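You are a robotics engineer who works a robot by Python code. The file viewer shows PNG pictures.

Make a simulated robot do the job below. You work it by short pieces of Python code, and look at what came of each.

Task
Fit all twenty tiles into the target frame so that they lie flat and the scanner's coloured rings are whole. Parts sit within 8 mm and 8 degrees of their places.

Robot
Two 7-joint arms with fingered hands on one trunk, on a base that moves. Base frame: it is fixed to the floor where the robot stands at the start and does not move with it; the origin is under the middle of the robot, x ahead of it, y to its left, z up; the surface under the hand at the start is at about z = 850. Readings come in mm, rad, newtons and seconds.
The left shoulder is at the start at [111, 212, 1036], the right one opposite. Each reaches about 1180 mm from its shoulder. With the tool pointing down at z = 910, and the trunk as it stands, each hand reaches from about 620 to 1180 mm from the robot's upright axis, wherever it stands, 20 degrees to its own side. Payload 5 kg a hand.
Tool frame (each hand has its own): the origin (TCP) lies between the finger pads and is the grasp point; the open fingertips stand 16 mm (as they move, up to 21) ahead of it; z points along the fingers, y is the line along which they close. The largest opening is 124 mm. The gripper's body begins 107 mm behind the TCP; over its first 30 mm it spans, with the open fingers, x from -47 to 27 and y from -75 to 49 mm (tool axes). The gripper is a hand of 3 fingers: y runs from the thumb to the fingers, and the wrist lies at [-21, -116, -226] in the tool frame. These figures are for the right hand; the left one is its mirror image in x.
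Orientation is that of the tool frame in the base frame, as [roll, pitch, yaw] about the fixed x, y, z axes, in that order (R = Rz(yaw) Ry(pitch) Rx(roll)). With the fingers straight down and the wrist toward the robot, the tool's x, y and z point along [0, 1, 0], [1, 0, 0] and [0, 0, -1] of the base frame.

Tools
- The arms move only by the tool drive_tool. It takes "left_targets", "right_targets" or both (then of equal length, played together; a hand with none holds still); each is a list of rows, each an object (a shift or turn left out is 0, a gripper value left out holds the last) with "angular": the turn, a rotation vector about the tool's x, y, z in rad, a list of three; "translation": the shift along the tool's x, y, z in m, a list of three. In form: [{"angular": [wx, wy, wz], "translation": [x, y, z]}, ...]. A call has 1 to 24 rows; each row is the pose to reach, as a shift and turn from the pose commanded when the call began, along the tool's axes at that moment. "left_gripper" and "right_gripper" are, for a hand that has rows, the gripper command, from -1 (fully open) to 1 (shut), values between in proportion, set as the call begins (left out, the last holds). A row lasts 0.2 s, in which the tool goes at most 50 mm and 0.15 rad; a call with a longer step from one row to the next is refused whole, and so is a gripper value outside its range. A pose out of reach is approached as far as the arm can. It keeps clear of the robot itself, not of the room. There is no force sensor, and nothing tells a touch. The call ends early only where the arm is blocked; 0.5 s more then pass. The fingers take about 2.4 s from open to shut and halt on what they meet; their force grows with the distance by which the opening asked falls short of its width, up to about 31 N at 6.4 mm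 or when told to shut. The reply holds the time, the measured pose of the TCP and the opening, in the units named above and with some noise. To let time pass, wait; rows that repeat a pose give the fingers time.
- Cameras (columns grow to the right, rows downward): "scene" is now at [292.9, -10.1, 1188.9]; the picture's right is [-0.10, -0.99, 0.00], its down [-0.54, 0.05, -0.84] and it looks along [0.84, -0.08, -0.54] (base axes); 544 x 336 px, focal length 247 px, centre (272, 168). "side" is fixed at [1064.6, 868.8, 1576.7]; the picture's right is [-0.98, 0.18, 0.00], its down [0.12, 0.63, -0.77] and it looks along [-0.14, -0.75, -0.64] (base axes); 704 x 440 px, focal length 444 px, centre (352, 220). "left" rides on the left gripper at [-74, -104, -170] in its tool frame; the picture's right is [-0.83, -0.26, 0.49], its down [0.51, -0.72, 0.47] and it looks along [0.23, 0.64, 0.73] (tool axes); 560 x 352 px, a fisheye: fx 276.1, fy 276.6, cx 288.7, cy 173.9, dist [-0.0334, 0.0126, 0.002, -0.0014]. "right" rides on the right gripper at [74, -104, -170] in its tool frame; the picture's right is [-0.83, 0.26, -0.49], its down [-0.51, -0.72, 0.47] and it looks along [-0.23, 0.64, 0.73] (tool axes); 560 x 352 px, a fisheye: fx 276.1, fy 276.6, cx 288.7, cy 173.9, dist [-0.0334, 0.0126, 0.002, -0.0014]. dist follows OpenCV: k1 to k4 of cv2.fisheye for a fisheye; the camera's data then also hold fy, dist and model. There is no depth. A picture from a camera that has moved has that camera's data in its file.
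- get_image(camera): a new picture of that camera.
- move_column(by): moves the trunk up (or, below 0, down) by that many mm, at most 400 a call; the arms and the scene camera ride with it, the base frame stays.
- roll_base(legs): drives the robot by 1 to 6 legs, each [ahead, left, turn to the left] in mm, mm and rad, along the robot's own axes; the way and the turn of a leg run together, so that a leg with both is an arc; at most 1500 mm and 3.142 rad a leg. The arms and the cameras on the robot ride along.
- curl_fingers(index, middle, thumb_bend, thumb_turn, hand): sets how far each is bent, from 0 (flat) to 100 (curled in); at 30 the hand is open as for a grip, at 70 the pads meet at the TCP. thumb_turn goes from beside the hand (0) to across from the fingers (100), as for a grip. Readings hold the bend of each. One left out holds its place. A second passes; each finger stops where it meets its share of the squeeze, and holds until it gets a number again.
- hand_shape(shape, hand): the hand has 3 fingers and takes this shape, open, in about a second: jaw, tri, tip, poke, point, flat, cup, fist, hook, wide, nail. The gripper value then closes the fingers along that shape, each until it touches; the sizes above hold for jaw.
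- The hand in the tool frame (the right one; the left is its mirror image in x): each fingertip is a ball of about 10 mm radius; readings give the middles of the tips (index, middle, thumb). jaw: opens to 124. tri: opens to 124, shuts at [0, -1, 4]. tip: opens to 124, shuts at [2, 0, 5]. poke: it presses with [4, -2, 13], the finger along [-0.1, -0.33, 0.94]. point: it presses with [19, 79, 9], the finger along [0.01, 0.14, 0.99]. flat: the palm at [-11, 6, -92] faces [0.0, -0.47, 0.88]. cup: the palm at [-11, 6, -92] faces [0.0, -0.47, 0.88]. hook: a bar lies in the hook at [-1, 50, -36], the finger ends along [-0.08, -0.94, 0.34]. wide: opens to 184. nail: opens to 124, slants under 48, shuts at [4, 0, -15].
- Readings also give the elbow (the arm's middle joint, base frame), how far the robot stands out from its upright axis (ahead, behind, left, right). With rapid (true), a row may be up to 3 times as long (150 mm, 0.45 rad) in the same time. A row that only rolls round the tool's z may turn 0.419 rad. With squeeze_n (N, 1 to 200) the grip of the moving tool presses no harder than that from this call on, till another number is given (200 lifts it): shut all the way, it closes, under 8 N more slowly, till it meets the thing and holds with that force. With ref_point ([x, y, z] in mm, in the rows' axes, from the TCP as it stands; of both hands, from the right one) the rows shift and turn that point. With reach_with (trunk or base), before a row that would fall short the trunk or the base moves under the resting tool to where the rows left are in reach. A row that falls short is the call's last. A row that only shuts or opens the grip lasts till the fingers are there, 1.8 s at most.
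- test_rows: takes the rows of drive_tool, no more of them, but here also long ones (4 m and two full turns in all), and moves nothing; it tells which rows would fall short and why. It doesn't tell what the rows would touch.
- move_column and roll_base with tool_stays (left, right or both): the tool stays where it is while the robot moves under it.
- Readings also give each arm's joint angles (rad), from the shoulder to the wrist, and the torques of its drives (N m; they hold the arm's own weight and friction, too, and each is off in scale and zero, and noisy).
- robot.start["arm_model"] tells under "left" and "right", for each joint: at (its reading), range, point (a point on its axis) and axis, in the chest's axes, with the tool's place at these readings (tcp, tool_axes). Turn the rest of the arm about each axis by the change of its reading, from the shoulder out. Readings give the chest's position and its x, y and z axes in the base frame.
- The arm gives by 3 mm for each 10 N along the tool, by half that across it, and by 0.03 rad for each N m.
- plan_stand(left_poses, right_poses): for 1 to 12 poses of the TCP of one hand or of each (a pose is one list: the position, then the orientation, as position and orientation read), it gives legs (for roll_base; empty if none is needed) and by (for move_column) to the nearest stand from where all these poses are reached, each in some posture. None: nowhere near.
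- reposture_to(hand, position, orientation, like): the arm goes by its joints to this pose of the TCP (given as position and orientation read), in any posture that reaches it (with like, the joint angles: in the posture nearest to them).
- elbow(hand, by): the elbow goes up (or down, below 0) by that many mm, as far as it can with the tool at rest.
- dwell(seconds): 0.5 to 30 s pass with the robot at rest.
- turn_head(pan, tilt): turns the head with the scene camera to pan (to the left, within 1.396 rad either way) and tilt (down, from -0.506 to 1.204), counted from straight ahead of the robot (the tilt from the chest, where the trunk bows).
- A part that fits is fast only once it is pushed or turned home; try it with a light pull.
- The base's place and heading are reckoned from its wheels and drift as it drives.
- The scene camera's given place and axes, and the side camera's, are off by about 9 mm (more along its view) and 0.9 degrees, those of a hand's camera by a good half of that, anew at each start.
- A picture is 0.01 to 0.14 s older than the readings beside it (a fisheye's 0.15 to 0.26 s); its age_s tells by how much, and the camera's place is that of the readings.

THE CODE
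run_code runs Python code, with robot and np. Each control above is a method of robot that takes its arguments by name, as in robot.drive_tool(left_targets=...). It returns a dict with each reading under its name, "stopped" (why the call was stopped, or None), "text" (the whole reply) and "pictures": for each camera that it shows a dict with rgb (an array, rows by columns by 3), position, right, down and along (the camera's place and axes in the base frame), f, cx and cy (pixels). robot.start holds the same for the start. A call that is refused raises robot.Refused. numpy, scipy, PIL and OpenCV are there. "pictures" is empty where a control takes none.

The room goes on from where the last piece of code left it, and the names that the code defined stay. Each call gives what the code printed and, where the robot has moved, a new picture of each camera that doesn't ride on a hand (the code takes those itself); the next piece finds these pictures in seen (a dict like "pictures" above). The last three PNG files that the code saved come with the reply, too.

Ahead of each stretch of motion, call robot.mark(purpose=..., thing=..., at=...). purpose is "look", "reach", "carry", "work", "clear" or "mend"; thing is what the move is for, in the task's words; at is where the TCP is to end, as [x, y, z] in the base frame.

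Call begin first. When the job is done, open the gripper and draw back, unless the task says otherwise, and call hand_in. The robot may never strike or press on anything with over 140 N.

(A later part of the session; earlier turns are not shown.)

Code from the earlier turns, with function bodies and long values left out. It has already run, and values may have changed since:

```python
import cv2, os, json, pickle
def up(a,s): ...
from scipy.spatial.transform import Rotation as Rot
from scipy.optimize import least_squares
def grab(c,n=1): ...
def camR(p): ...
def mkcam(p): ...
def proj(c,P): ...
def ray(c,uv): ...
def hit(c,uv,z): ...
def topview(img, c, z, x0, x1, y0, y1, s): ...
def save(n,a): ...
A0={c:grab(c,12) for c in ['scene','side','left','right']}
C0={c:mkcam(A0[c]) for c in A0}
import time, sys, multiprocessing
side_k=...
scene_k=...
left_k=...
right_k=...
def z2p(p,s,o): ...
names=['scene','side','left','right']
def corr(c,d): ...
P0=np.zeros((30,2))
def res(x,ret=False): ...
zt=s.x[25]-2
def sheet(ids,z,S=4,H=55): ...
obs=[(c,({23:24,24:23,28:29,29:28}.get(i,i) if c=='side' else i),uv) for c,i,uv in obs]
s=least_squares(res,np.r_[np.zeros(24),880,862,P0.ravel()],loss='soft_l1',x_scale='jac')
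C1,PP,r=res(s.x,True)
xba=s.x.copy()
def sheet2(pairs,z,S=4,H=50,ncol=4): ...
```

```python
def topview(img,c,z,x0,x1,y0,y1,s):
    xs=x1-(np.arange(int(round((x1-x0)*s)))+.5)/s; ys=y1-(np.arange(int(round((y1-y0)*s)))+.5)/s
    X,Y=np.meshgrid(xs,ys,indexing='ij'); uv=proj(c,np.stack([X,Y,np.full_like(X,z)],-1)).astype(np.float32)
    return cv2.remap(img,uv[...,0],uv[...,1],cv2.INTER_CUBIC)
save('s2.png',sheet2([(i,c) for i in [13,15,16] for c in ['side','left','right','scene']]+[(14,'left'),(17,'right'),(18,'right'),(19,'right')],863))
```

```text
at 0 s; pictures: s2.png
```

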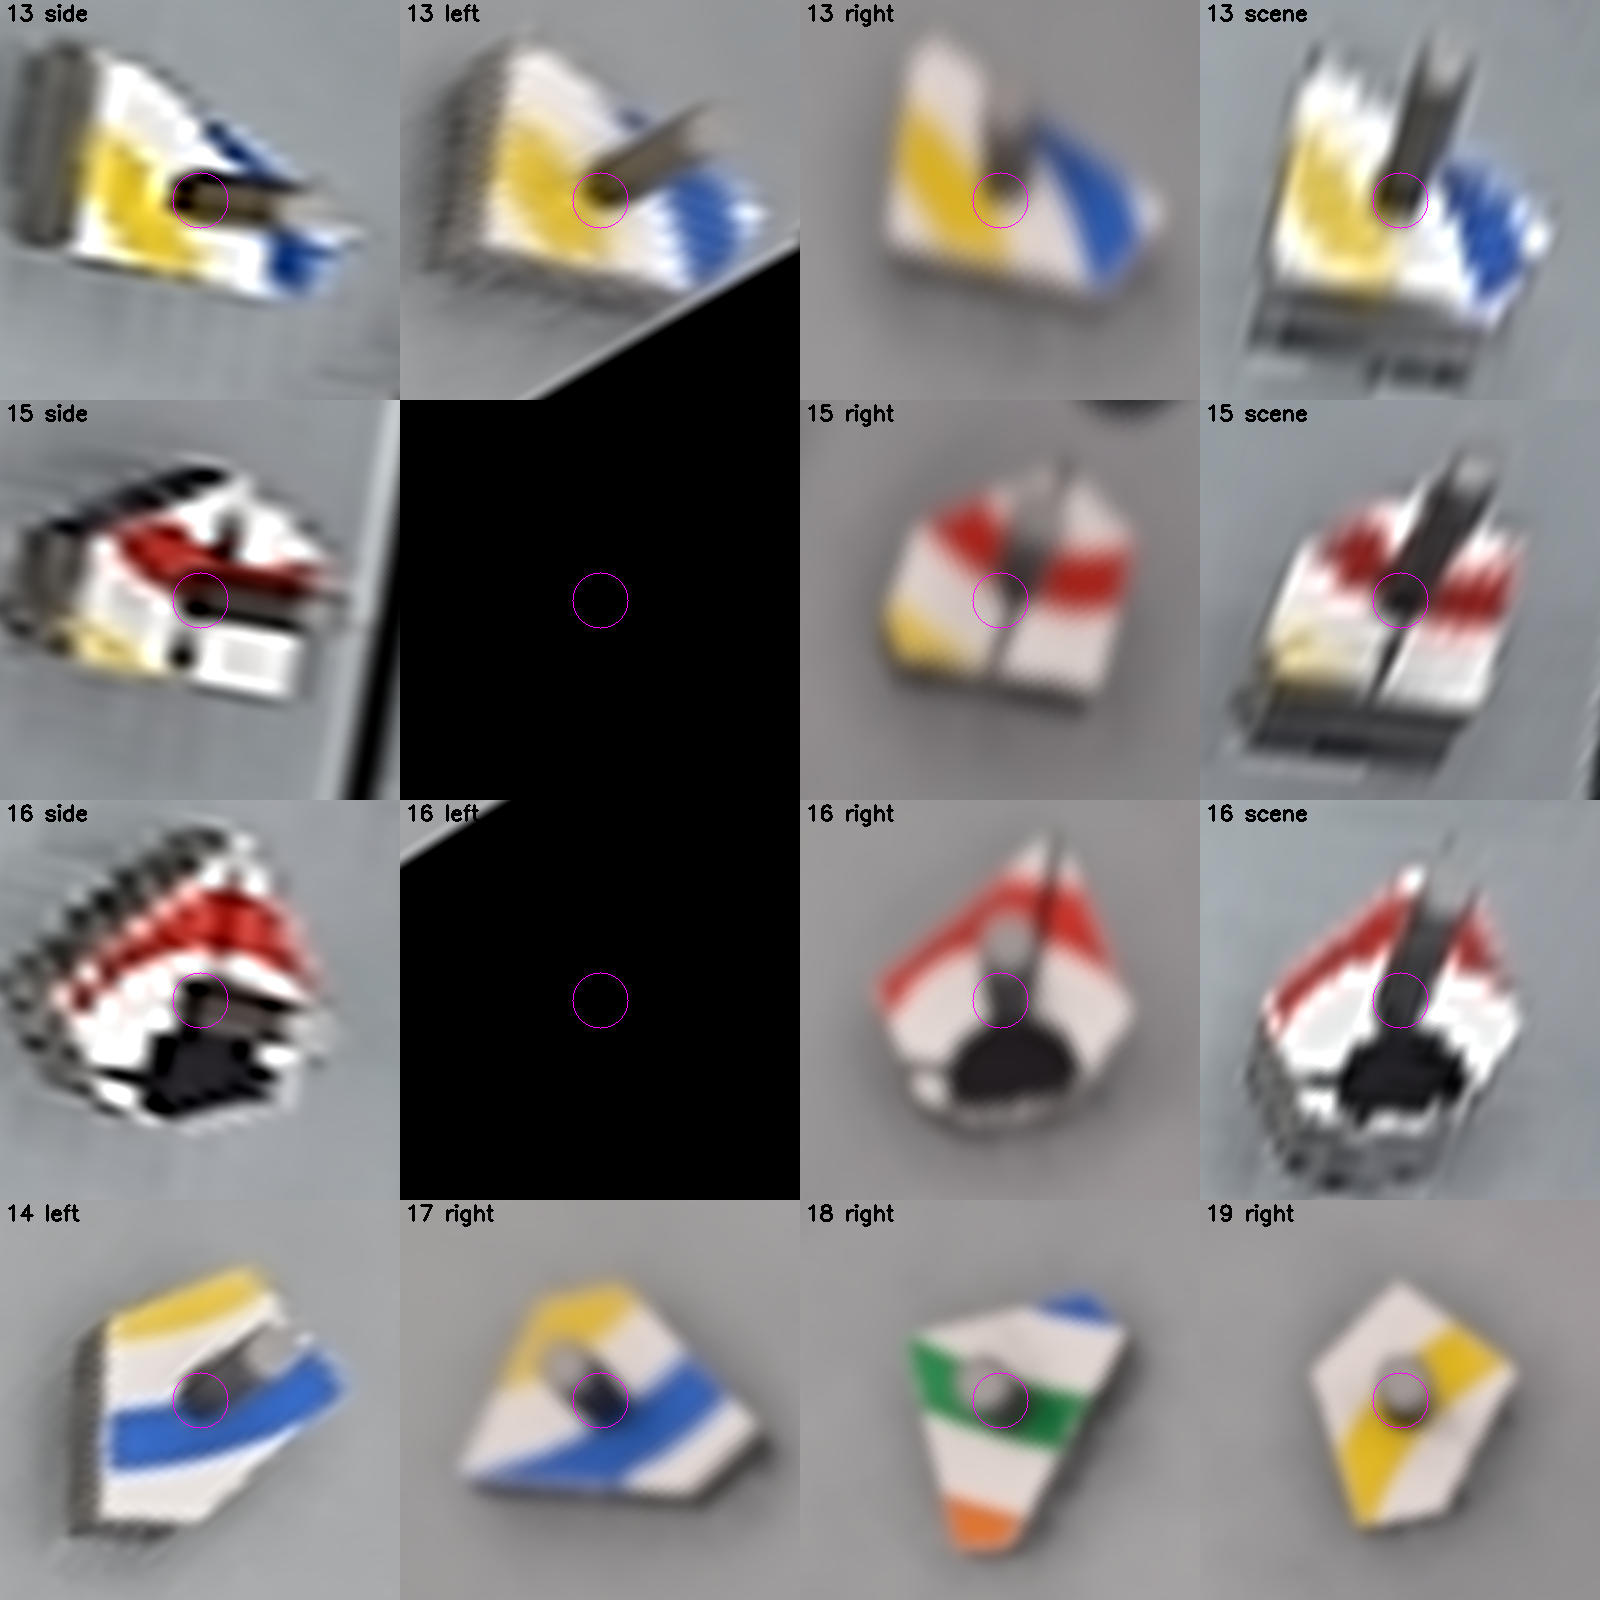

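```python
lib=r'''
import numpy as np, cv2
from scipy.special import ndtr
from scipy.spatial.transform import Rotation as Rot
def rz(a): c,s=np.cos(a),np.sin(a); return np.array([[c,-s,0],[s,c,0],[0,0,1.]])
def r2(a): c,s=np.cos(a),np.sin(a); return np.array([[c,-s],[s,c]])
def wrap(a): return (a+np.pi)%(2*np.pi)-np.pi
def lines(V):
    E=np.roll(V,-1,0)-V; N=np.c_[E[:,1],-E[:,0]]; N=N/np.linalg.norm(N,axis=1,keepdims=True); return N,(N*V).sum(1)
def area(V): return .5*(V[:,0]*np.roll(V[:,1],-1)-V[:,1]*np.roll(V[:,0],-1)).sum()
def centroid(V):
    W=np.roll(V,-1,0); c=V[:,0]*W[:,1]-V[:,1]*W[:,0]; return ((V+W)*c[:,None]).sum(0)/(3*c.sum())
def L2V(L):
    a=L[0::2]; d=L[1::2]; N=np.c_[np.cos(a),np.sin(a)]
    return np.array([np.linalg.solve(np.array([N[i-1],N[i]]),[d[i-1],d[i]]) for i in range(len(a))])
def V2L(V):
    N,d=lines(V); return np.c_[np.arctan2(N[:,1],N[:,0]),d].ravel()
class Plane:
    # rays of a patch, in the object's frame; q = lateral shift per unit height; J = mm per pixel at z=0
    def __init__(s,o,D,Du,Dv,sig):
        iz=1/np.minimum(D[:,2],-.05); s.q=D[:,:2]*iz[:,None]; s.p=o[:2]-o[2]*s.q
        s.Ju=-o[2]*(Du[:,:2]-s.q*Du[:,2:])*iz[:,None]*sig[:,None]; s.Jv=-o[2]*(Dv[:,:2]-s.q*Dv[:,2:])*iz[:,None]*sig[:,None]
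    def scN(s,N): return np.sqrt((s.Ju@N.T)**2+(s.Jv@N.T)**2)
    def scn(s,n): return np.sqrt((s.Ju*n).sum(1)**2+(s.Jv*n).sum(1)**2)+1e-6
def pattern(pl,c,phi,w,lw,bias=0.):
    d=pl.p-c; r=np.sqrt((d*d).sum(1))+1e-6; sc=pl.scn(d/r[:,None])
    k=np.arange(7); M=ndtr(((2*k+1)*w+bias-r[:,None])/sc[:,None]); M[:,1:]-=ndtr((2*k[1:]*w-bias-r[:,None])/sc[:,None])
    if phi is None: ln=np.zeros(len(r))
    else:
        N=r2(phi); e=d@N.T; s=pl.scN(N); l=ndtr((lw-e)/s)-ndtr((-lw-e)/s); ln=1-(1-l[:,0])*(1-l[:,1])
    return np.c_[1-M.sum(1),M]*(1-ln)[:,None],ln
def prism(pl,N,d,h):
    sc=pl.scN(N); e=pl.p@N.T-d; top=ndtr(-e/sc).prod(1)
    # silhouette: top swept down by h
    qm=pl.q[len(pl.q)//2]; qn=pl.q@N.T; es=np.minimum(e,e-h*qn); sil=ndtr(-es/sc).prod(1)
    t=np.stack([-pl.q[:,1],pl.q[:,0]],1); t/=np.linalg.norm(t,axis=1,keepdims=True)+1e-9
    V=np.array([np.linalg.solve(np.array([N[i-1],N[i]]),[d[i-1],d[i]]) for i in range(len(d))])
    tv=t@V.T; tp=(t*pl.p).sum(1); st=pl.scn(t)
    lat=np.maximum(tp-tv.max(1),tv.min(1)-tp); sil=np.maximum(np.minimum(sil,ndtr(-lat/st)),top)
    return top,sil,np.maximum((e-h*qn).max(1),0),e
def knob(pl,rk,hk,k0=np.zeros(2)):
    p=pl.p-k0; v=pl.q*hk; s=np.clip(-(p*v).sum(1)/((v*v).sum(1)+1e-9),0,1); m=p+v*s[:,None]; r=np.sqrt((m*m).sum(1))+1e-6
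    ks=ndtr((rk-r)/pl.scn(m/r[:,None])); m=p+v; r1=np.sqrt((m*m).sum(1))+1e-6
    return ks,np.minimum(ndtr((rk-r1)/pl.scn(m/r1[:,None])),ks),r
def tile_basis(pl,L,c,phi,g,grow=0.,bias=0.):
    a=L[0::2]; N=np.c_[np.cos(a),np.sin(a)]; d=L[1::2]+grow
    top,sil,db,e=prism(pl,N,d,g['th']); M,ln=pattern(pl,c,phi,g['w'],g['lw'],bias); ks,kt,rk=knob(pl,g['rk'],g['hk'])
    nk=1-ks; bg=(1-sil)*nk; sd=(sil-top)*nk; x=pl.p/50; t=top*nk
    r0=np.sqrt((pl.p**2).sum(1))
    return np.c_[M*t[:,None],ln*t,bg,sd,ks-kt,kt, bg*x[:,0],bg*x[:,1],bg*np.exp(-db/7),sd*x[:,0],sd*x[:,1],M[:,0]*t*np.exp(-np.maximum(r0-7,0)/5),M[:,0]*t*x[:,0],M[:,0]*t*x[:,1]],(e.max(1),db,sil,ks,rk)
def frame_polys(F):
    u0,u1,v0,v1,ch,bw=F[:6]
    V=np.array([[u1,v1],[u0+ch,v1],[u0,v1-ch],[u0,v0],[u1,v0]]); return V
PAL=np.array([[232,226,222],[28,26,30],[200,45,40],[230,195,55],[48,100,200],[52,160,88],[228,125,65],[140,82,185],[40,38,40],[150,150,150],[80,78,75],[70,68,68],[170,168,168]],float)
def frame_basis(pl,F,g,grow=0.,bias=0.):
    N,d=lines(frame_polys(F)); sc=pl.scN(N); e=pl.p@N.T-d
    inn=ndtr(-(e+grow)/sc).prod(1); flo=np.minimum(ndtr(-np.maximum(e+grow,e-F[6]*(pl.q@N.T))/sc).prod(1),inn)
    top,sil,db,eo=prism(pl,N,d+F[5]+grow,F[7]); M,ln=pattern(pl,np.zeros(2),0.,g['w'],g['lw'],bias)
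    t=np.maximum(top-inn,0); bg=1-sil; x=pl.p/150
    return np.c_[M*t[:,None],ln*t,bg,sil-top,inn-flo,flo, bg*x[:,0],bg*x[:,1],bg*np.exp(-db/7),flo*x[:,0],flo*x[:,1],flo*np.exp(-np.abs(e.max(1))/7),M[:,0]*t*x[:,0],M[:,0]*t*x[:,1]],(e.max(1),db,sil,inn,eo.max(1))
PALF=PAL.copy(); PALF[10]=[15,15,15]; PALF[11]=[12,12,12]; PALF[12]=[75,72,78]
def solve_col(B,Y,w,pal,lam):
    P=np.zeros((B.shape[1],3)); P[:len(pal)]=pal
    H=(B*w[:,None]).T@B+np.diag(lam); return np.linalg.solve(H,(B*w[:,None]).T@Y+lam[:,None]*P),H
class Prob:
    def __init__(s): s.x={}; s.step={}; s.prior={}
    def add(s,n,v,step,sig=None,mean=None):
        v=np.atleast_1d(np.array(v,float)); s.x[n]=v; s.step[n]=np.broadcast_to(np.array(step,float),v.shape).copy()
        s.prior[n]=((v.copy() if mean is None else np.broadcast_to(np.array(mean,float),v.shape).copy()),np.broadcast_to(np.array(1e4 if sig is None else sig,float),v.shape).copy())
    def solve(s,blocks,free,iters=5,damp=1.,verbose=False,extra=(),tol=.02):
        idx={}; n=0
        for f in free: idx[f]=np.arange(n,n+len(s.x[f])); n+=len(s.x[f])
        st=np.concatenate([s.step[f] for f in free])
        for it in range(iters):
            H=np.zeros((n,n)); gv=np.zeros(n); tot=[]
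            for b in list(blocks)+list(extra):
                fr=[f for f in b.deps if f in idx]
                if not fr: continue
                r,fun,post=b.lin(s.x)
                if r is None: continue
                J=[]; ii=[]
                for f in fr:
                    for k in range(len(s.x[f])):
                        if s.prior[f][1][k]<1e-7: continue
                        o=s.x[f][k]; s.x[f][k]=o+s.step[f][k]; J.append((fun(s.x)-r)/s.step[f][k]); s.x[f][k]=o; ii.append(idx[f][k])
                J=np.array(J); Hb,gb=post(J,r); H[np.ix_(ii,ii)]+=Hb; gv[ii]+=gb; tot.append(b.rms)
            for f in free:
                m,sg=s.prior[f]; sg=np.maximum(sg,1e-8); H[idx[f],idx[f]]+=1/sg**2; gv[idx[f]]+=(s.x[f]-m)/sg**2
            dx=-np.linalg.solve(H+np.diag(damp/(st*40)**2),gv); mx=np.abs(dx/st).max()/20
            if mx>3: dx*=3/mx
            for f in free: s.x[f]+=dx[idx[f]]
            if verbose: print(it,round(np.mean(tot),2),round(mx,3))
            if mx<tol: break
        s.H=H; s.idx=idx; return np.mean(tot)
    def sd(s,f): return np.sqrt(np.diag(np.linalg.inv(s.H))[s.idx[f]])
class Res:
    def __init__(s,deps,fun,robust=None): s.deps=deps; s.fun=fun; s.robust=robust
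    def lin(s,x):
        r=s.fun(x); s.rms=np.sqrt(np.mean(r**2)); w=np.ones(len(r)) if s.robust is None else 1/(1+(r/s.robust)**2)
        return r,s.fun,lambda J,r:((J*w)@J.T,(J*w)@r)
'''
open('lib.py','w').write(lib); exec(lib)
blk=r'''
class View:
    def __init__(s,name,p,cam,pre=0.):
        s.name=name; s.cam=cam; s.c=mkcam(p); s.raw=p['rgb'].astype(np.float32); s.mask=np.ones(s.raw.shape[:2],bool); s.info=p
        if cam in('scene','side'): s.c['cx']-=.5; s.c['cy']-=.5
        else: s.mask&=RIM
        s.mask[:1]=s.mask[-1:]=False; s.mask[:,:1]=s.mask[:,-1:]=False
        s.pre=pre; s.cache={}; s.wt=1.
    def img(s,b):
        if b not in s.cache:
            sg=np.hypot(b,s.pre); s.cache[b]=cv2.GaussianBlur(s.raw,(0,0),sg) if sg>0 else s.raw
        return s.cache[b]
    def camera(s,x): return corr(corr(s.c,x['m_'+s.cam]),x['v_'+s.name])
    def deps(s): return ['m_'+s.cam,'v_'+s.name,'o_'+s.cam]
yy,xx=np.mgrid[:352,:560]; RIM=np.hypot(xx-288.7,yy-173.9)<280
RAYS={}
def rays_of(v):
    if v.cam not in RAYS:
        h,w=v.raw.shape[:2]; yy,xx=np.mgrid[:h,:w]; c=dict(v.c); c['R']=np.eye(3); uv=np.stack([xx,yy],-1).astype(float)
        D=ray(c,uv); RAYS[v.cam]=(D,(ray(c,uv+[.01,0])-D)*100,(ray(c,uv+[0,.01])-D)*100)
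    return RAYS[v.cam]
def G(x): g=x['g']; return dict(w=g[0],lw=g[1],th=g[2],rk=g[3],hk=g[4])
class Block:
    # kind: tile index or 'F'; pose(x)->(R,t) of the object; 
    def __init__(s,v,kind,pose,pdeps,blur=0.,margin=6.,maskfun=None,nmax=5000,line=True):
        s.v=v; s.kind=kind; s.pose=pose; s.blur=blur; s.margin=margin; s.maskfun=maskfun; s.nmax=nmax; s.line=line
        s.deps=v.deps()+list(pdeps)+['g']+(['F'] if kind=='F' else [f'L{kind}',f'c{kind}',f'phi{kind}'])
        s.deps=list(dict.fromkeys(s.deps)); s.rms=0; s.n=0
    def setpix(s,iy,ix):
        s.iy,s.ix=iy,ix; D,Du,Dv=rays_of(s.v); s.D,s.Du,s.Dv=D[iy,ix],Du[iy,ix],Dv[iy,ix]
    def plane(s,x):
        c=s.v.camera(x); R,t=s.pose(x); M=R.T@c['R']; o=x['o_'+s.v.cam]
        return Plane(R.T@(c['t']-t),s.D@M.T,s.Du@M.T,s.Dv@M.T,np.full(len(s.D),np.hypot(o[0],s.blur)))
    def basis(s,x):
        pl=s.plane(x); o=x['o_'+s.v.cam]; sc=np.sqrt((pl.Ju[0]**2).sum()*.5+(pl.Jv[0]**2).sum()*.5)/np.hypot(o[0],s.blur) if False else s.mmpx
        s.pl=pl
        if s.kind=='F': return frame_basis(pl,x['F'],G(x),o[1]*sc,o[2]*sc)
        i=s.kind; return tile_basis(pl,x[f'L{i}'],x[f'c{i}'],x[f'phi{i}'][0] if (s.line and HASLINE[i]) else None,G(x),o[1]*sc,o[2]*sc)
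    def select(s,x):
        c=s.v.camera(x); R,t=s.pose(x); g=G(x)
        if s.kind=='F':
            L=V2L(frame_polys(x['F'])); L[1::2]+=x['F'][5]+s.margin; V=L2V(L); V=np.concatenate([V+(np.roll(V,-1,0)-V)*k/8 for k in range(8)]); P=np.r_[np.c_[V,0*V[:,0]],np.c_[V,0*V[:,0]-18]]
        else:
            V=L2V(x[f'L{s.kind}']); V=V*(1+(s.margin+3)/np.linalg.norm(V,axis=1))[:,None]; P=np.r_[np.c_[V,0*V[:,0]],np.c_[V,0*V[:,0]-g['th']],[[9,9,g['hk']],[-9,9,g['hk']],[9,-9,g['hk']],[-9,-9,g['hk']]]]
        W=P@R.T+t
        if (((W-c['t'])@c['R'])[:,2]<20).all(): return False
        uv=proj(c,W); h,w=s.v.raw.shape[:2]; pad=int(2+2*s.blur)
        lo=np.maximum(np.floor(uv.min(0)).astype(int)-pad,0); hi=np.minimum(np.ceil(uv.max(0)).astype(int)+pad,[w,h])
        if (hi-lo<4).any(): return False
        m=s.v.mask[lo[1]:hi[1],lo[0]:hi[0]]; iy,ix=np.nonzero(m)
        if len(iy)<30: return False
        s.box=(lo,hi); s.setpix(iy+lo[1],ix+lo[0]); s.mmpx=np.linalg.norm(c['t']-t)/c['f']
        pl=s.plane(x); mg=s.margin+2*s.blur*s.mmpx
        if s.kind=='F':
            N,d=lines(frame_polys(x['F'])); e=pl.p@N.T-d; qn=pl.q@N.T
            k=(np.minimum(e,e-x['F'][7]*qn).max(1)<x['F'][5]+mg)&(np.maximum(e,e-x['F'][6]*qn).max(1)>-mg)
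            k&=~((np.abs(pl.p[:,0]-(x['F'][0]+x['F'][1])/2)<24)&(e.max(1)>x['F'][5]-2*s.mmpx))
        else:
            L=x[f'L{s.kind}']; N=np.c_[np.cos(L[0::2]),np.sin(L[0::2])]; e=pl.p@N.T-L[1::2]
            k=(np.minimum(e,e-g['th']*(pl.q@N.T)).max(1)<mg)|(knob(pl,g['rk'],g['hk'])[2]<g['rk']+mg*.6)
        k&=(s.D@(R.T@c['R']).T)[:,2]<-.15
        if s.maskfun is not None: k&=s.maskfun(s,x,pl)
        k=np.nonzero(k)[0]
        if len(k)<30: return False
        s.sub=1.
        if len(k)>s.nmax: s.sub=len(k)/s.nmax; k=np.sort(np.random.RandomState(0).choice(k,s.nmax,replace=False))
        s.setpix(s.iy[k],s.ix[k]); s.n=len(k); return True
    def fitcol(s,x):
        s.Y=s.v.img(s.blur)[s.iy,s.ix].astype(float); B,aux=s.basis(x); s.aux=aux
        pal=(PALF if s.kind=='F' else PAL).copy(); pal[:9]=CAMPAL.get(s.v.cam,PAL)[:9]
        lam=np.r_[[3.]*8,8.,.02,.3,.3,.3,[.5]*8]; w=np.ones(len(B))
        for k in range(3):
            C,H=solve_col(B,s.Y,w,pal,lam); e=((B@C-s.Y)**2).mean(1); w=1/(1+e/ROB**2)
        s.C,s.Hc,s.w,s.B=C,H,w,B; s.rms=np.sqrt((w*e).sum()/w.sum())
    def lin(s,x):
        if not s.select(x): s.n=0; return None,None,None
        s.fitcol(x); fun=lambda x:(s.basis(x)[0]@s.C-s.Y).ravel()
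        def post(J,r):
            k=s.v.wt/(max(s.rms,5.)**2*CORR*(1+s.blur**2)); J3=J.reshape(len(J),-1,3); w3=np.repeat(s.w,3)
            H=(J*w3)@J.T; g=(J*w3)@r; Bw=s.B*s.w[:,None]; Hi=np.linalg.inv(s.Hc)
            for ch in range(3): T=J3[:,:,ch]@Bw; H-=T@Hi@T.T
            return H*k,g*k
        return (s.B@s.C-s.Y).ravel(),fun,post
    def show(s,x,size=200):
        if not s.select(x): return np.zeros((size,size*2,3))
        nm=s.nmax; s.nmax=10**7; s.select(x); s.fitcol(x); s.nmax=nm
        lo,hi=s.box; a=s.v.img(s.blur).copy(); m=a*0+[60,0,60]; m[s.iy,s.ix]=s.B@s.C
        n=max(hi-lo); out=[]
        for q in (a,m):
            t=np.zeros((n,n,3),np.float32); t[:hi[1]-lo[1],:hi[0]-lo[0]]=q[lo[1]:hi[1],lo[0]:hi[0]]; out.append(cv2.resize(t,(size,size),interpolation=cv2.INTER_CUBIC))
        o=np.clip(np.hstack(out),0,255).astype(np.uint8); cv2.putText(o,f'{s.kind} {s.v.name} {s.rms:.1f}',(2,12),0,.45,(255,255,0),1); return o
def grid(T,ncol):
    T=list(T)
    while len(T)%ncol: T.append(T[0]*0)
    return np.vstack([np.hstack(T[k:k+ncol]) for k in range(0,len(T),ncol)])
'''
open('blk.py','w').write(blk); exec(blk)
ROB=25.; CORR=15.; CAMPAL={}
init={0:([(88,130),(250,100),(298,247),(258,306),(70,222)],(55,172)),
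1:([(65,185),(250,84),(308,120),(302,262),(228,310),(62,240)],(0,165)),
2:([(62,115),(118,70),(318,152),(337,190),(300,300),(125,300)],(389,352)),
3:([(80,112),(110,88),(345,115),(195,360),(165,360)],(-65,235)),
4:([(178,38),(335,172),(238,318),(95,283)],(275,660)),
5:([(82,108),(180,62),(250,80),(345,235),(345,272),(140,330)],(405,-440)),
6:([(72,138),(228,72),(285,98),(320,150),(268,308),(178,348)],(519,3)),
7:([(70,205),(165,102),(348,150),(290,298),(95,255)],(524,-60)),
8:([(72,165),(265,62),(330,90),(325,275),(255,315),(115,280)],(87,-153)),
9:([(135,82),(262,68),(265,328),(168,322),(92,215)],(-173,531)),
10:([(130,98),(228,85),(322,232),(118,335)],(-28,-345)),
11:([(48,185),(80,140),(212,78),(365,230),(105,325)],(275,-27)),
12:([(65,178),(105,118),(305,112),(345,150),(372,225),(140,320)],(-126,-313)),
13:([(112,48),(140,36),(368,208),(300,298),(85,248)],(-105,359)),
14:([(108,122),(250,66),(345,190),(200,322),(100,322)],(80,-182)),
15:([(120,122),(268,62),(338,135),(298,295),(95,265),(82,225)],(270,4)),
16:([(72,190),(245,32),(270,45),(335,208),(275,285),(165,315),(115,295)],(212,292)),
17:([(145,98),(222,82),(362,220),(295,292),(58,275)],(10,-142)),
18:([(108,135),(285,90),(330,130),(210,352),(155,352)],(353,-338)),
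19:([(200,78),(318,170),(245,310),(160,330),(108,172)],(451,381))}
linept={0:(225,282),2:(135,78),6:(112,185),8:(208,262),10:(275,250),15:(195,275),16:(255,45)}
HASLINE={i:i in linept for i in range(20)}
def c2w(p): p=np.array(p,float); return np.stack([(200-p[...,1])/4,(200-p[...,0])/4],-1)
PB=Prob(); X=PB.x
SM=[.05,.05,.05,1e-4,1e-4,1e-4]
for j,c in enumerate(names):
    PB.add('m_'+c,xba[6*j:6*j+6],SM,np.array([5,5,7,.009,.009,.009])*(1 if j<2 else .6),0)
    PB.add('o_'+c,[{'scene':.8,'side':.8,'left':.75,'right':1.2}[c],0,0],[.02,.02,.02],[.3,.1,.1])
PB.add('g',[16.7,1.,10,7,15],[.01,.02,.05,.05,.05],[1,.5,3,1,3])
PB.add('zt',[863.],.05,10)
PB.add('Fp',[770.,290.,np.radians(-10.6),868.],[.05,.05,5e-4,.05])
cF=np.array([920-557/4,460-679/4]); X['Fp'][:2]=cF
Vf=(PP[20:25,:2]-cF)@r2(X['Fp'][2]); print(Vf)
PB.add('F',[Vf[2,0],Vf[0,0],Vf[1,1],Vf[0,1],35,23,12,16],.05,[20,20,20,20,10,10,5,5])
for i,(V,c) in init.items():
    V=c2w(V); 
    if area(V)<0: V=V[::-1]
    L=V2L(V); PB.add(f'L{i}',L,[.002,.05]*len(V),[.25,5]*len(V)); PB.add(f'c{i}',c2w(c),.1,40)
    PB.add(f'p{i}',[*PP[i,:2],0],[.05,.05,.001],[10,10,0])
    d=c2w(linept[i])-c2w(c) if i in linept else [1,0]
    PB.add(f'phi{i}',[-np.arctan2(d[1],d[0])],.001,1)
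VW={}
for c in names:
    VW[c+'0']=View(c+'0',A0[c],c,.7 if c in('side','scene') else 0); PB.add('v_'+c+'0',np.zeros(6),SM,[.3,.3,.3,.001,.001,.001])
cv2.fillPoly(m:=np.ones((440,704),np.uint8),[np.array([(450,232),(462,215),(490,190),(500,215),(476,236),(472,264),(455,264)])],0); VW['side0'].mask&=m>0
def pose0(i): return lambda x:(rz(x[f'p{i}'][2]),np.r_[x[f'p{i}'][:2],x['zt']])
poseF=lambda x:(rz(x['Fp'][2]),x['Fp'][[0,1,3]])
def tblocks(i,blur=0,views=None): return [Block(VW[n],i,pose0(i),[f'p{i}','zt'],blur) for n in (views or [c+'0' for c in names])]
t0=time.time()
FB=[Block(VW[c+'0'],'F',poseF,['Fp'],0.) for c in names]
PB.solve(FB,['Fp','F','g'],6,verbose=True); print(X['Fp'],X['F'],X['g'],time.time()-t0)
save('s0.png',grid([b.show(X,400) for b in FB],2))
```

```text
[[  77.405   97.877]
 [  77.181 -170.272]
 [-112.327 -171.63 ]
 [-112.347   62.924]
 [ -77.314   97.976]]
0 14.92 1.629
1 12.22 0.73
2 11.38 0.261
3 11.27 0.27
4 11.19 0.164
5 11.21 0.082
[783.24  288.434  -0.186 867.951] [-115.082   74.934 -169.841   99.626   33.793   23.71    12.349   16.195] [16.583  0.74  10.     7.    15.   ] 4.473484516143799
at 0 s; pictures: s0.png
```

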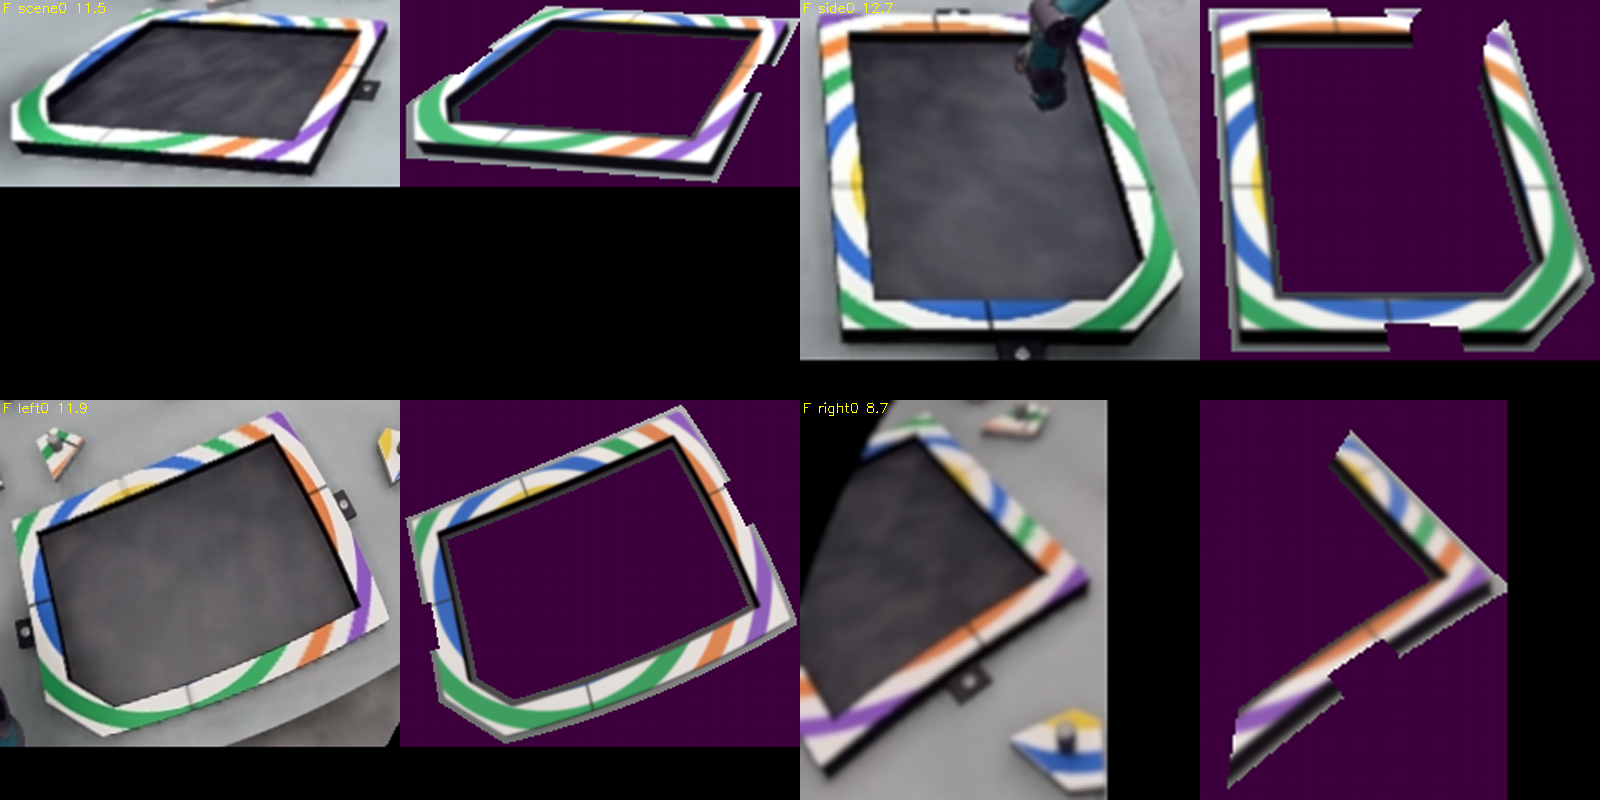

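```python
for b in FB:
    p=PAL.copy(); p[[0,3,4,5,6,7]]=b.C[[0,3,4,5,6,7]]; CAMPAL[b.v.cam]=p
t0=time.time()
for i in range(20):
    PB.solve(tblocks(i,1.0),[f'p{i}',f'c{i}',f'phi{i}'],3)
    r=PB.solve(tblocks(i,0.),[f'p{i}',f'c{i}',f'phi{i}',f'L{i}'],4)
print(time.time()-t0)
TB=[b for i in range(20) for b in tblocks(i)]
allfree=['Fp','F','g','zt']+[k+c for k in('m_','o_') for c in names]+[f'{k}{i}' for i in range(20) for k in('p','c','phi','L')]
PB.solve(TB+FB,allfree,3,verbose=True); print(time.time()-t0)
print(X['Fp'],X['F'],X['g'],X['zt']); 
for c in names: print(c,X['m_'+c],X['o_'+c])
```

```text
8.260491609573364
0 12.2 2.589
1 9.64 1.823
2 8.89 1.554
19.901402235031128
[782.725 289.239  -0.189 868.086] [-115.853   75.512 -170.912  100.433   34.14    23.203   13.309   16.024] [16.659  1.145 11.909  6.563 18.113] [862.067]
scene [-5.061  5.564 10.957 -0.003 -0.011 -0.005] [ 0.776  0.21  -0.246]
side [-4.874  0.342  5.168  0.003  0.007 -0.   ] [ 0.646  0.087 -0.152]
left [-4.399 -4.239 -3.355  0.003  0.003 -0.   ] [ 0.655  0.122 -0.238]
right [ 0.992  2.859 -2.053  0.003  0.001  0.001] [ 1.163  0.321 -0.39 ]
at 0 s; pictures: none, as the robot has not moved
```

```python
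PB.solve(TB+FB,allfree,8,verbose=True)
print(X['Fp'],X['F'],X['g'],X['zt']); 
for c in names: print(c,X['m_'+c],X['o_'+c])
save('s0.png',grid([b.show(X,160) for i in range(10) for b in tblocks(i)],4))
save('s1.png',grid([b.show(X,160) for i in range(10,20) for b in tblocks(i)],4))
print(sum(area(L2V(X[f'L{i}'])) for i in range(20)),area(frame_polys(X['F'])), sum(np.linalg.norm(np.diff(np.r_[L2V(X[f'L{i}']),L2V(X[f'L{i}'])[:1]],axis=0),axis=1).sum() for i in range(20)))
for i in range(20):
    V=L2V(X[f'L{i}']); print(i,X[f'p{i}'][:2],'cen',centroid(V),'r',np.linalg.norm(X[f'c{i}']).round(1),np.linalg.norm(np.roll(V,-1,0)-V,axis=1).round(0))
```

```text
0 8.78 1.29
1 8.77 1.145
2 8.76 1.087
3 8.76 0.936
4 8.76 0.842
5 8.76 0.941
6 8.76 0.738
7 8.76 0.58
[781.564 291.788  -0.195 867.12 ] [-116.83    76.175 -172.345  101.23    34.116   23.239   13.551   16.074] [16.79   1.199 11.969  6.603 18.392] [861.018]
scene [-7.39   8.274  4.53  -0.003 -0.006 -0.002] [ 0.77   0.235 -0.249]
side [-8.541  0.602 -2.391  0.003  0.012  0.003] [ 0.635  0.124 -0.154]
left [-7.858 -1.958 -5.451  0.005  0.006  0.004] [ 0.644  0.157 -0.248]
right [ 0.179  6.171 -7.365 -0.     0.003  0.005] [ 1.158  0.353 -0.39 ]
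47827.62997200173 52219.35365932217 3898.2488339184356
0 [1157.808  437.054] cen [-0.823 -0.231] r 34.2 [51. 17. 40. 41. 24.]
1 [1222.311  262.611] cen [-0.787 -0.23 ] r 47.7 [45. 21. 37. 18. 49. 15.]
2 [1106.972  315.269] cen [-0.763  0.214] r 61.9 [45. 29. 11. 54. 17. 49.]
3 [1118.152  164.603] cen [-0.837  0.54 ] r 65.3 [ 9. 71. 58. 12. 60.]
4 [1176.223   44.221] cen [-0.673  0.428] r 116.3 [35. 44. 50. 66.]
5 [1070.376   31.584] cen [-0.27   0.493] r 168.7 [53.  1. 57. 18. 27. 58.]
6 [1122.657 -131.481] cen [-0.928  1.036] r 93.0 [24. 40. 20. 15. 40. 56.]
7 [1130.993 -239.182] cen [-0.863  0.442] r 104.3 [54. 34. 44. 38. 12.]
8 [1037.432 -323.005] cen [-0.635 -0.185] r 93.9 [36. 21. 47. 16. 46. 33.]
9 [992.306 405.756] cen [0.384 0.142] r 124.2 [31. 24. 65. 31. 37.]
10 [961.542 311.033] cen [-0.555 -0.217] r 149.4 [58. 43. 26. 61.]
11 [976.672 132.954] cen [-0.568  0.988] r 64.7 [71. 58. 37. 16. 36.]
12 [ 986.926 -112.763] cen [-0.849  0.206] r 153.7 [58. 24.  9. 53. 19. 42.]
13 [ 919.14  -232.376] cen [-0.407  0.23 ] r 90.3 [55. 23. 72.  7. 47.]
14 [872.166 -37.403] cen [-0.107  0.145] r 101.8 [24. 49. 40. 36. 48.]
15 [ 851.726 -329.039] cen [-1.625  1.058] r 44.9 [12. 50. 38. 24. 39. 21.]
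16 [ 795.983 -207.679] cen [ 0.245 -0.108] r 21.0 [17. 22. 22. 50.  1. 60. 28.]
17 [721.005  -6.797] cen [0.266 0.354] r 97.9 [58. 23. 48. 22. 48.]
18 [630.564 -89.982] cen [-0.876 -0.334] r 141.9 [14. 60. 15. 46. 53.]
19 [ 638.07  -199.785] cen [-0.142  0.35 ] r 75.2 [40. 20. 40. 37. 31.]
at 0 s; pictures: s0.png, s1.png
```

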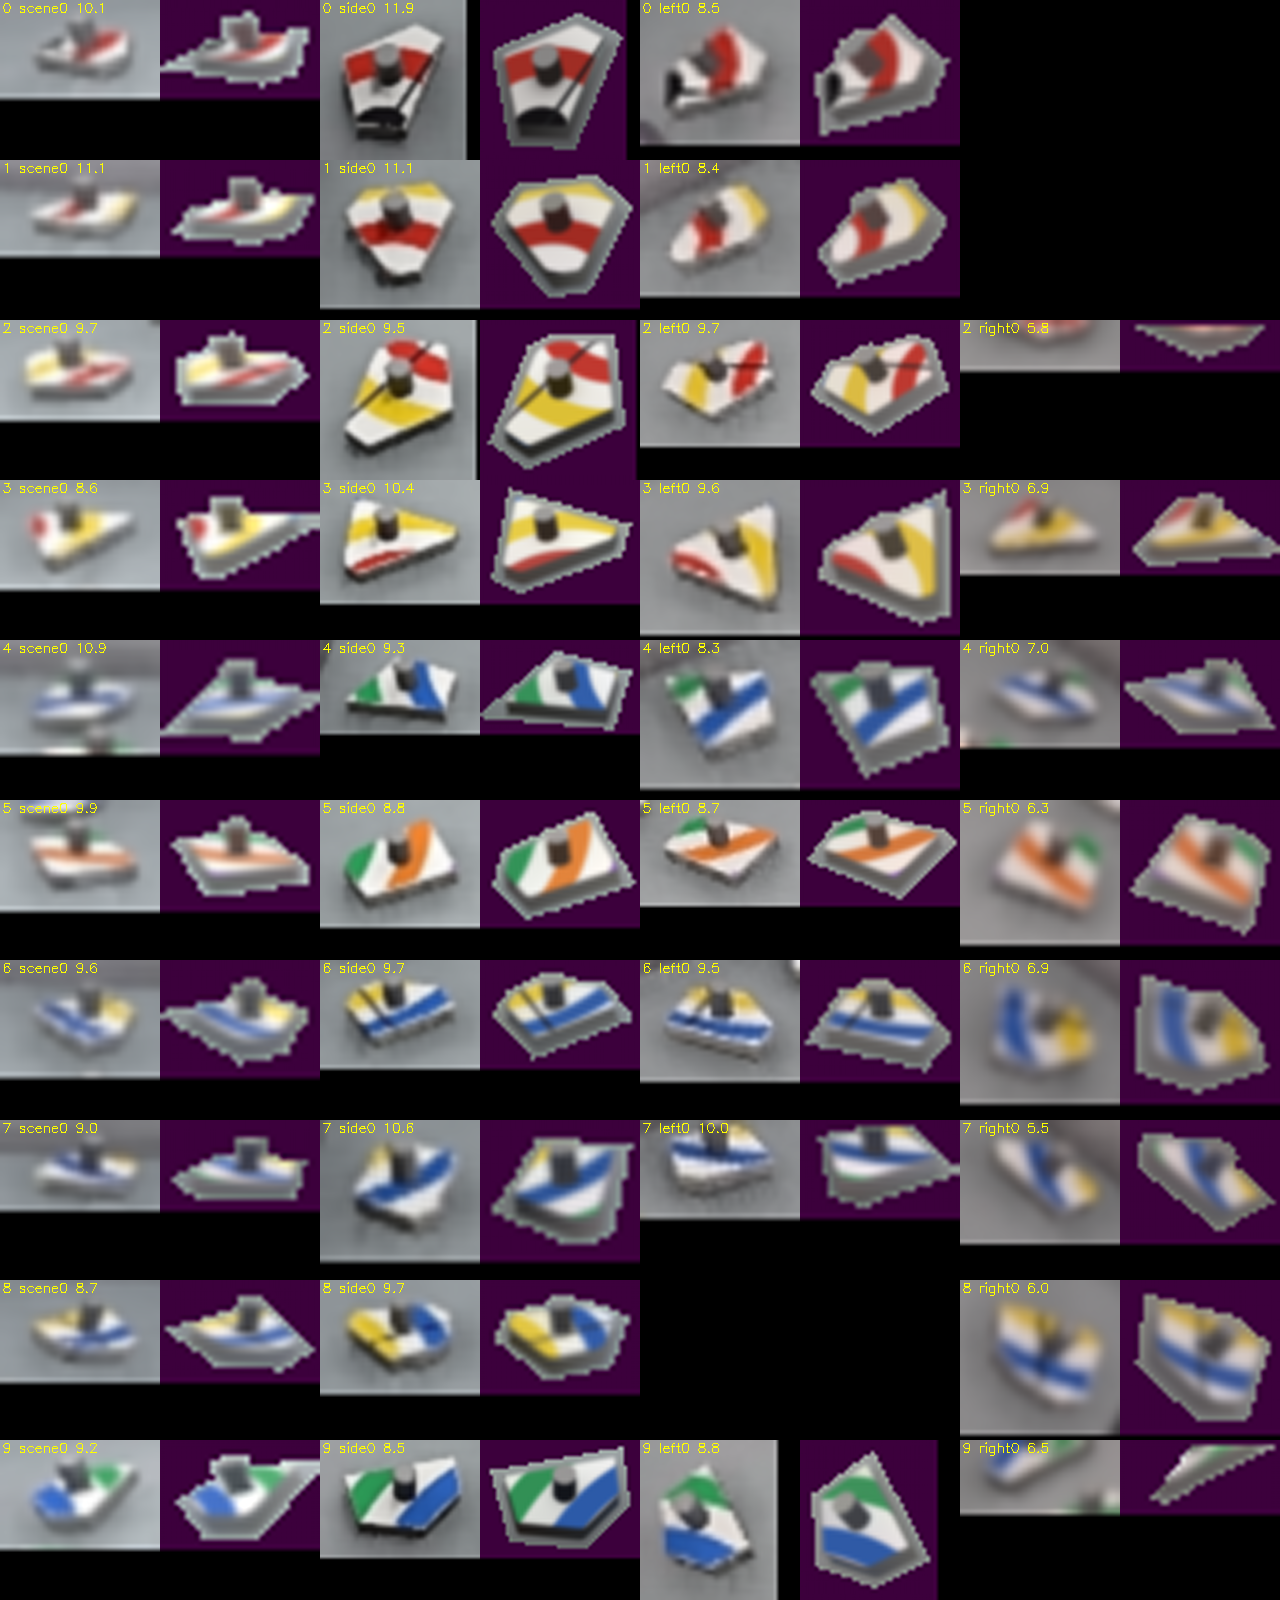

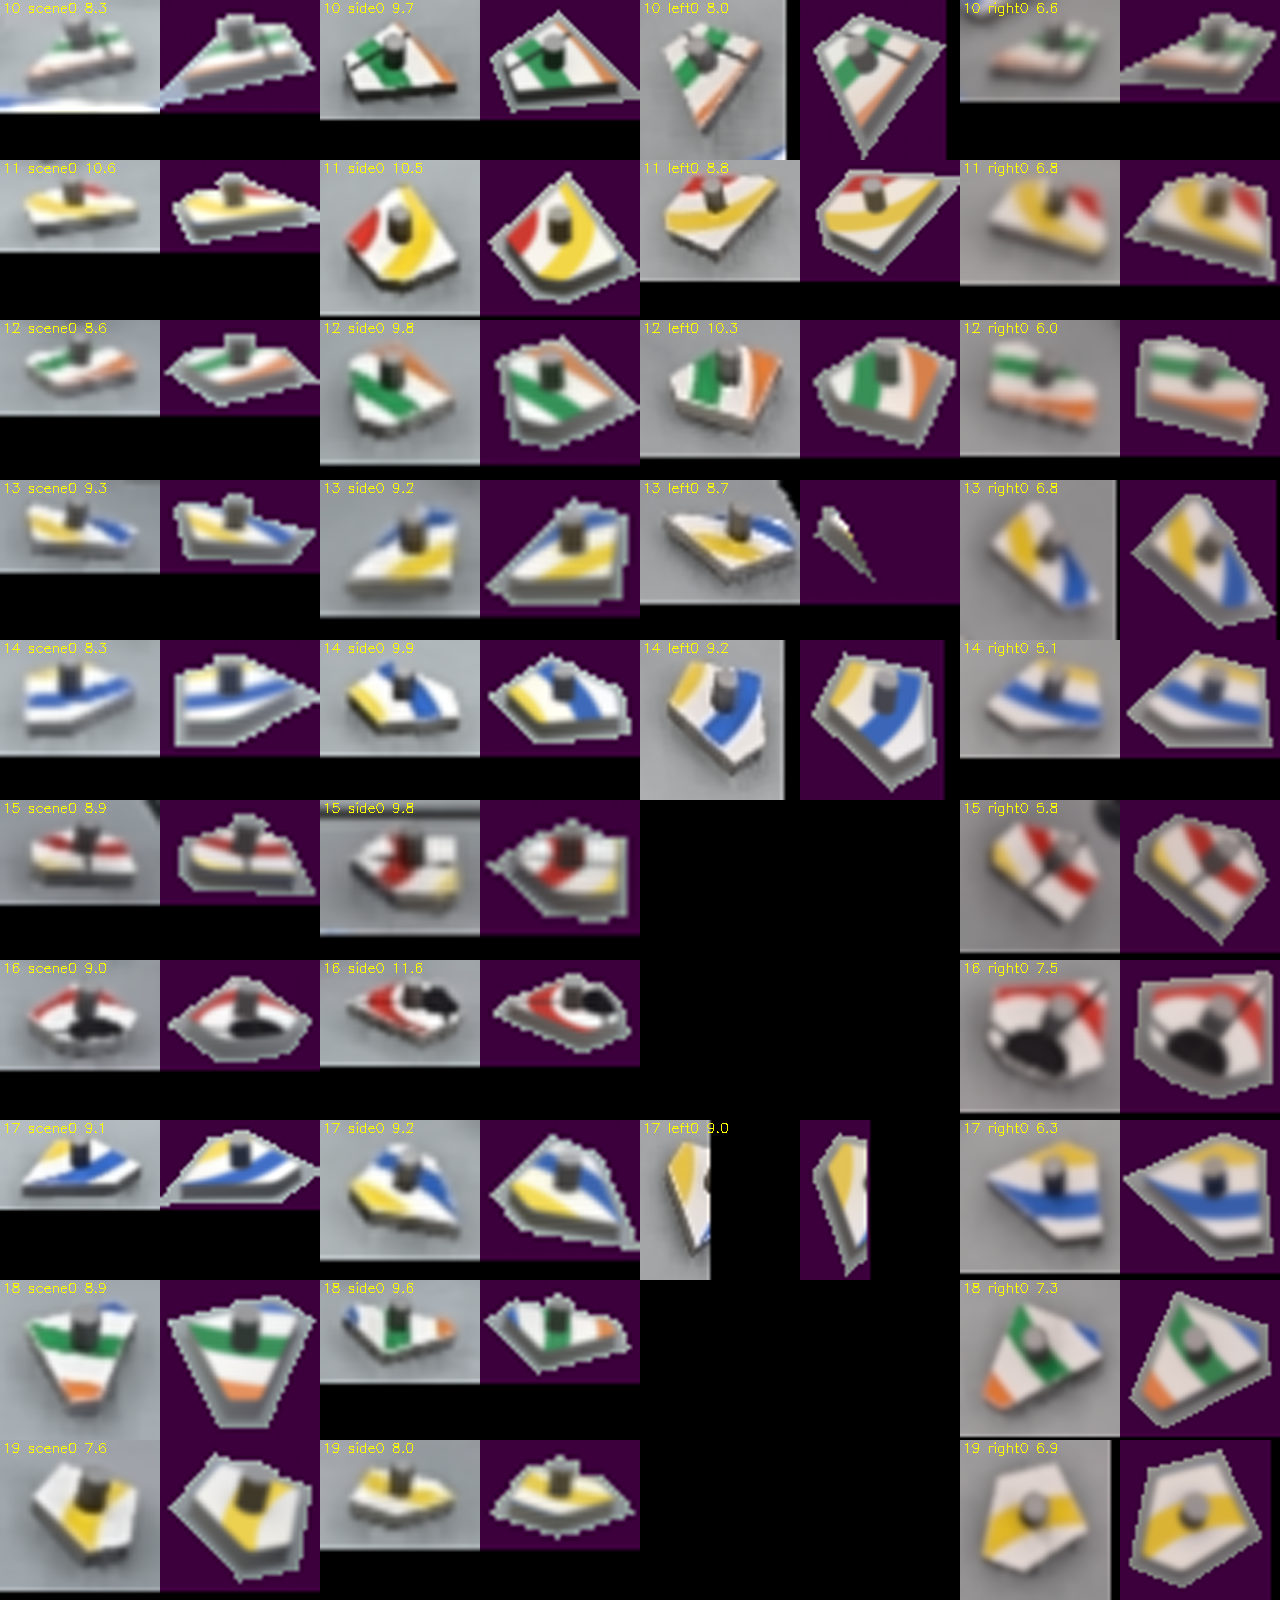

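```python
lib=lib.replace("s.x[f][k]=o+s.step[f][k]; J.append((fun(s.x)-r)/s.step[f][k])","h_=s.step[f][k]*1e-3; s.x[f][k]=o+h_; J.append((fun(s.x)-r)/h_)")
open('lib.py','w').write(lib); ns={}; exec(lib,ns); Prob.solve=ns['Prob'].solve
def dropedge(i,k):
    L=np.delete(X[f'L{i}'].reshape(-1,2),k,0).ravel(); PB.add(f'L{i}',L,[.002,.05]*(len(L)//2),[.25,5]*(len(L)//2))
dropedge(5,1); dropedge(16,4)
PB.solve(TB+FB,allfree,8,verbose=True,damp=.1)
print(X['Fp'],X['F'],X['g'],X['zt']); 
for c in names: print(c,X['m_'+c],X['o_'+c])
def tpoly(i,phi=None):
    phi=X[f'phi{i}'][0] if phi is None else phi
    return (L2V(X[f'L{i}'])-X[f'c{i}'])@r2(phi).T
FP=frame_polys(X['F']).astype(np.float32)
def inter(A,B): return cv2.intersectConvexConvex(A.astype(np.float32),B.astype(np.float32))[0]
angs=np.radians(np.arange(360))
PA=[[tpoly(i,a).astype(np.float32) for a in angs] for i in range(20)]
U=np.zeros((20,360))
for i in range(20):
    for k in range(360):
        V=PA[i][k]; U[i,k]=area(V)-inter(V,FP)
        if HASLINE[i]: U[i,k]+=min(500,3*np.degrees(wrap(4*(angs[k]-X[f'phi{i}'][0]))/4)**2)
        else:
            U[i,k]+=sum(inter(V,np.array(q)) for q in([[-300,-.5],[300,-.5],[300,.5],[-300,.5]],[[-.5,-300],[.5,-300],[.5,300],[-.5,300]]))*3
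W=np.zeros((20,20,360))
for i in range(20):
    for j in range(i+1,20):
        W[i,j]=[inter(PA[i][0],PA[j][k]) for k in range(360)]; W[j,i]=W[i,j][(-np.arange(360))%360]
rs=np.random.RandomState(0); sols=[]; ar=np.arange(360)
def cost(a): return sum(U[i,a[i]] for i in range(20))+sum(W[i,j,(a[j]-a[i])%360] for i in range(20) for j in range(i))
for tr in range(30):
    a=rs.randint(0,360,20)
    for T in np.geomspace(500,5,200):
        for i in range(20):
            e=U[i]+W[np.arange(20)[:,None],i,(ar[None]-a[:,None])%360].sum(0); p=np.exp(-(e-e.min())/T); a[i]=rs.choice(360,p=p/p.sum())
    sols.append((cost(a),a.copy()))
sols.sort(key=lambda s:s[0])
for c_,a in sols[:6]: print(round(c_),a)
def drawpuz(phis,S=4):
    F=X['F']; us=F[1]+25-(np.arange(int((F[1]-F[0]+50)*S))+.5)/S; vs=F[3]+25-(np.arange(int((F[3]-F[2]+50)*S))+.5)/S
    Uu,Vv=np.meshgrid(us,vs,indexing='ij'); k=(np.hypot(Uu,Vv)/X['g'][0]).astype(int); im=np.where((k%2==0)[...,None],PAL[1+np.minimum(k//2,6)],PAL[0]).astype(np.uint8)
    px=lambda P:np.round(np.stack([(F[3]+25-P[...,1])*S,(F[1]+25-P[...,0])*S],-1)*16).astype(np.int32)
    m=np.ones(im.shape[:2],np.uint8); cv2.fillPoly(m,[px(frame_polys(F))],0,shift=4)
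    for i in range(20): cv2.fillPoly(m,[px(tpoly(i,phis[i]))],1,shift=4)
    im[m==0]=40
    for i in range(20):
        cv2.polylines(im,[px(tpoly(i,phis[i]))],True,(255,0,255),1,cv2.LINE_AA,shift=4); q=px(-X[f'c{i}']@r2(phis[i]).T)//16
        cv2.circle(im,tuple(q),int(6.6*S),(120,120,120),-1); cv2.putText(im,str(i),(q[0]-18,q[1]+9),0,.9,(0,0,0),2)
    return im
save('puz.png',drawpuz(np.radians(sols[0][1])))
```

```text
0 8.76 4.487
1 8.75 2.94
2 8.75 1.357
3 8.75 1.176
4 8.75 1.488
5 8.75 1.581
6 8.75 1.688
7 8.75 1.97
[781.204 289.295  -0.187 867.689] [-115.776   75.508 -170.828  100.304   32.798   23.007   13.453   16.024] [16.64   1.184 11.866  6.543 18.249] [861.541]
scene [-4.308  6.209 11.152 -0.003 -0.012 -0.006] [ 0.77   0.232 -0.248]
side [-1.876  0.567  6.311  0.002  0.005 -0.002] [ 0.638  0.119 -0.158]
left [-3.351 -3.195 -3.59   0.001  0.002 -0.002] [ 0.644  0.154 -0.25 ]
right [ 0.817  2.959 -1.434  0.003 -0.001 -0.001] [ 1.158  0.351 -0.389]
908 [306 251  47 122 290  74 156  27 343 268  63 165  65 127  49 111   9 271  88 169]
921 [306 251  48  45 289  74  67 116  73 267  63 244  65 127 319 111   9 272  88 169]
1389 [308 251  47 123 289 124  66 118  75 266  64 164  15 127 319 112  10 272  89 171]
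1410 [306 250  47  44 290  74 153 116 345 268  63 243  65 127 317 111   9 271  87 172]
1546 [307 252  46 123 289  74  67 295  75 267  64 164  66 187 320 112   8  28  89 168]
1737 [306 251  48  50 289  74  67   5  74 267  63 245  65 127 320 111  10  28  88 167]
at 0 s; pictures: puz.png
```

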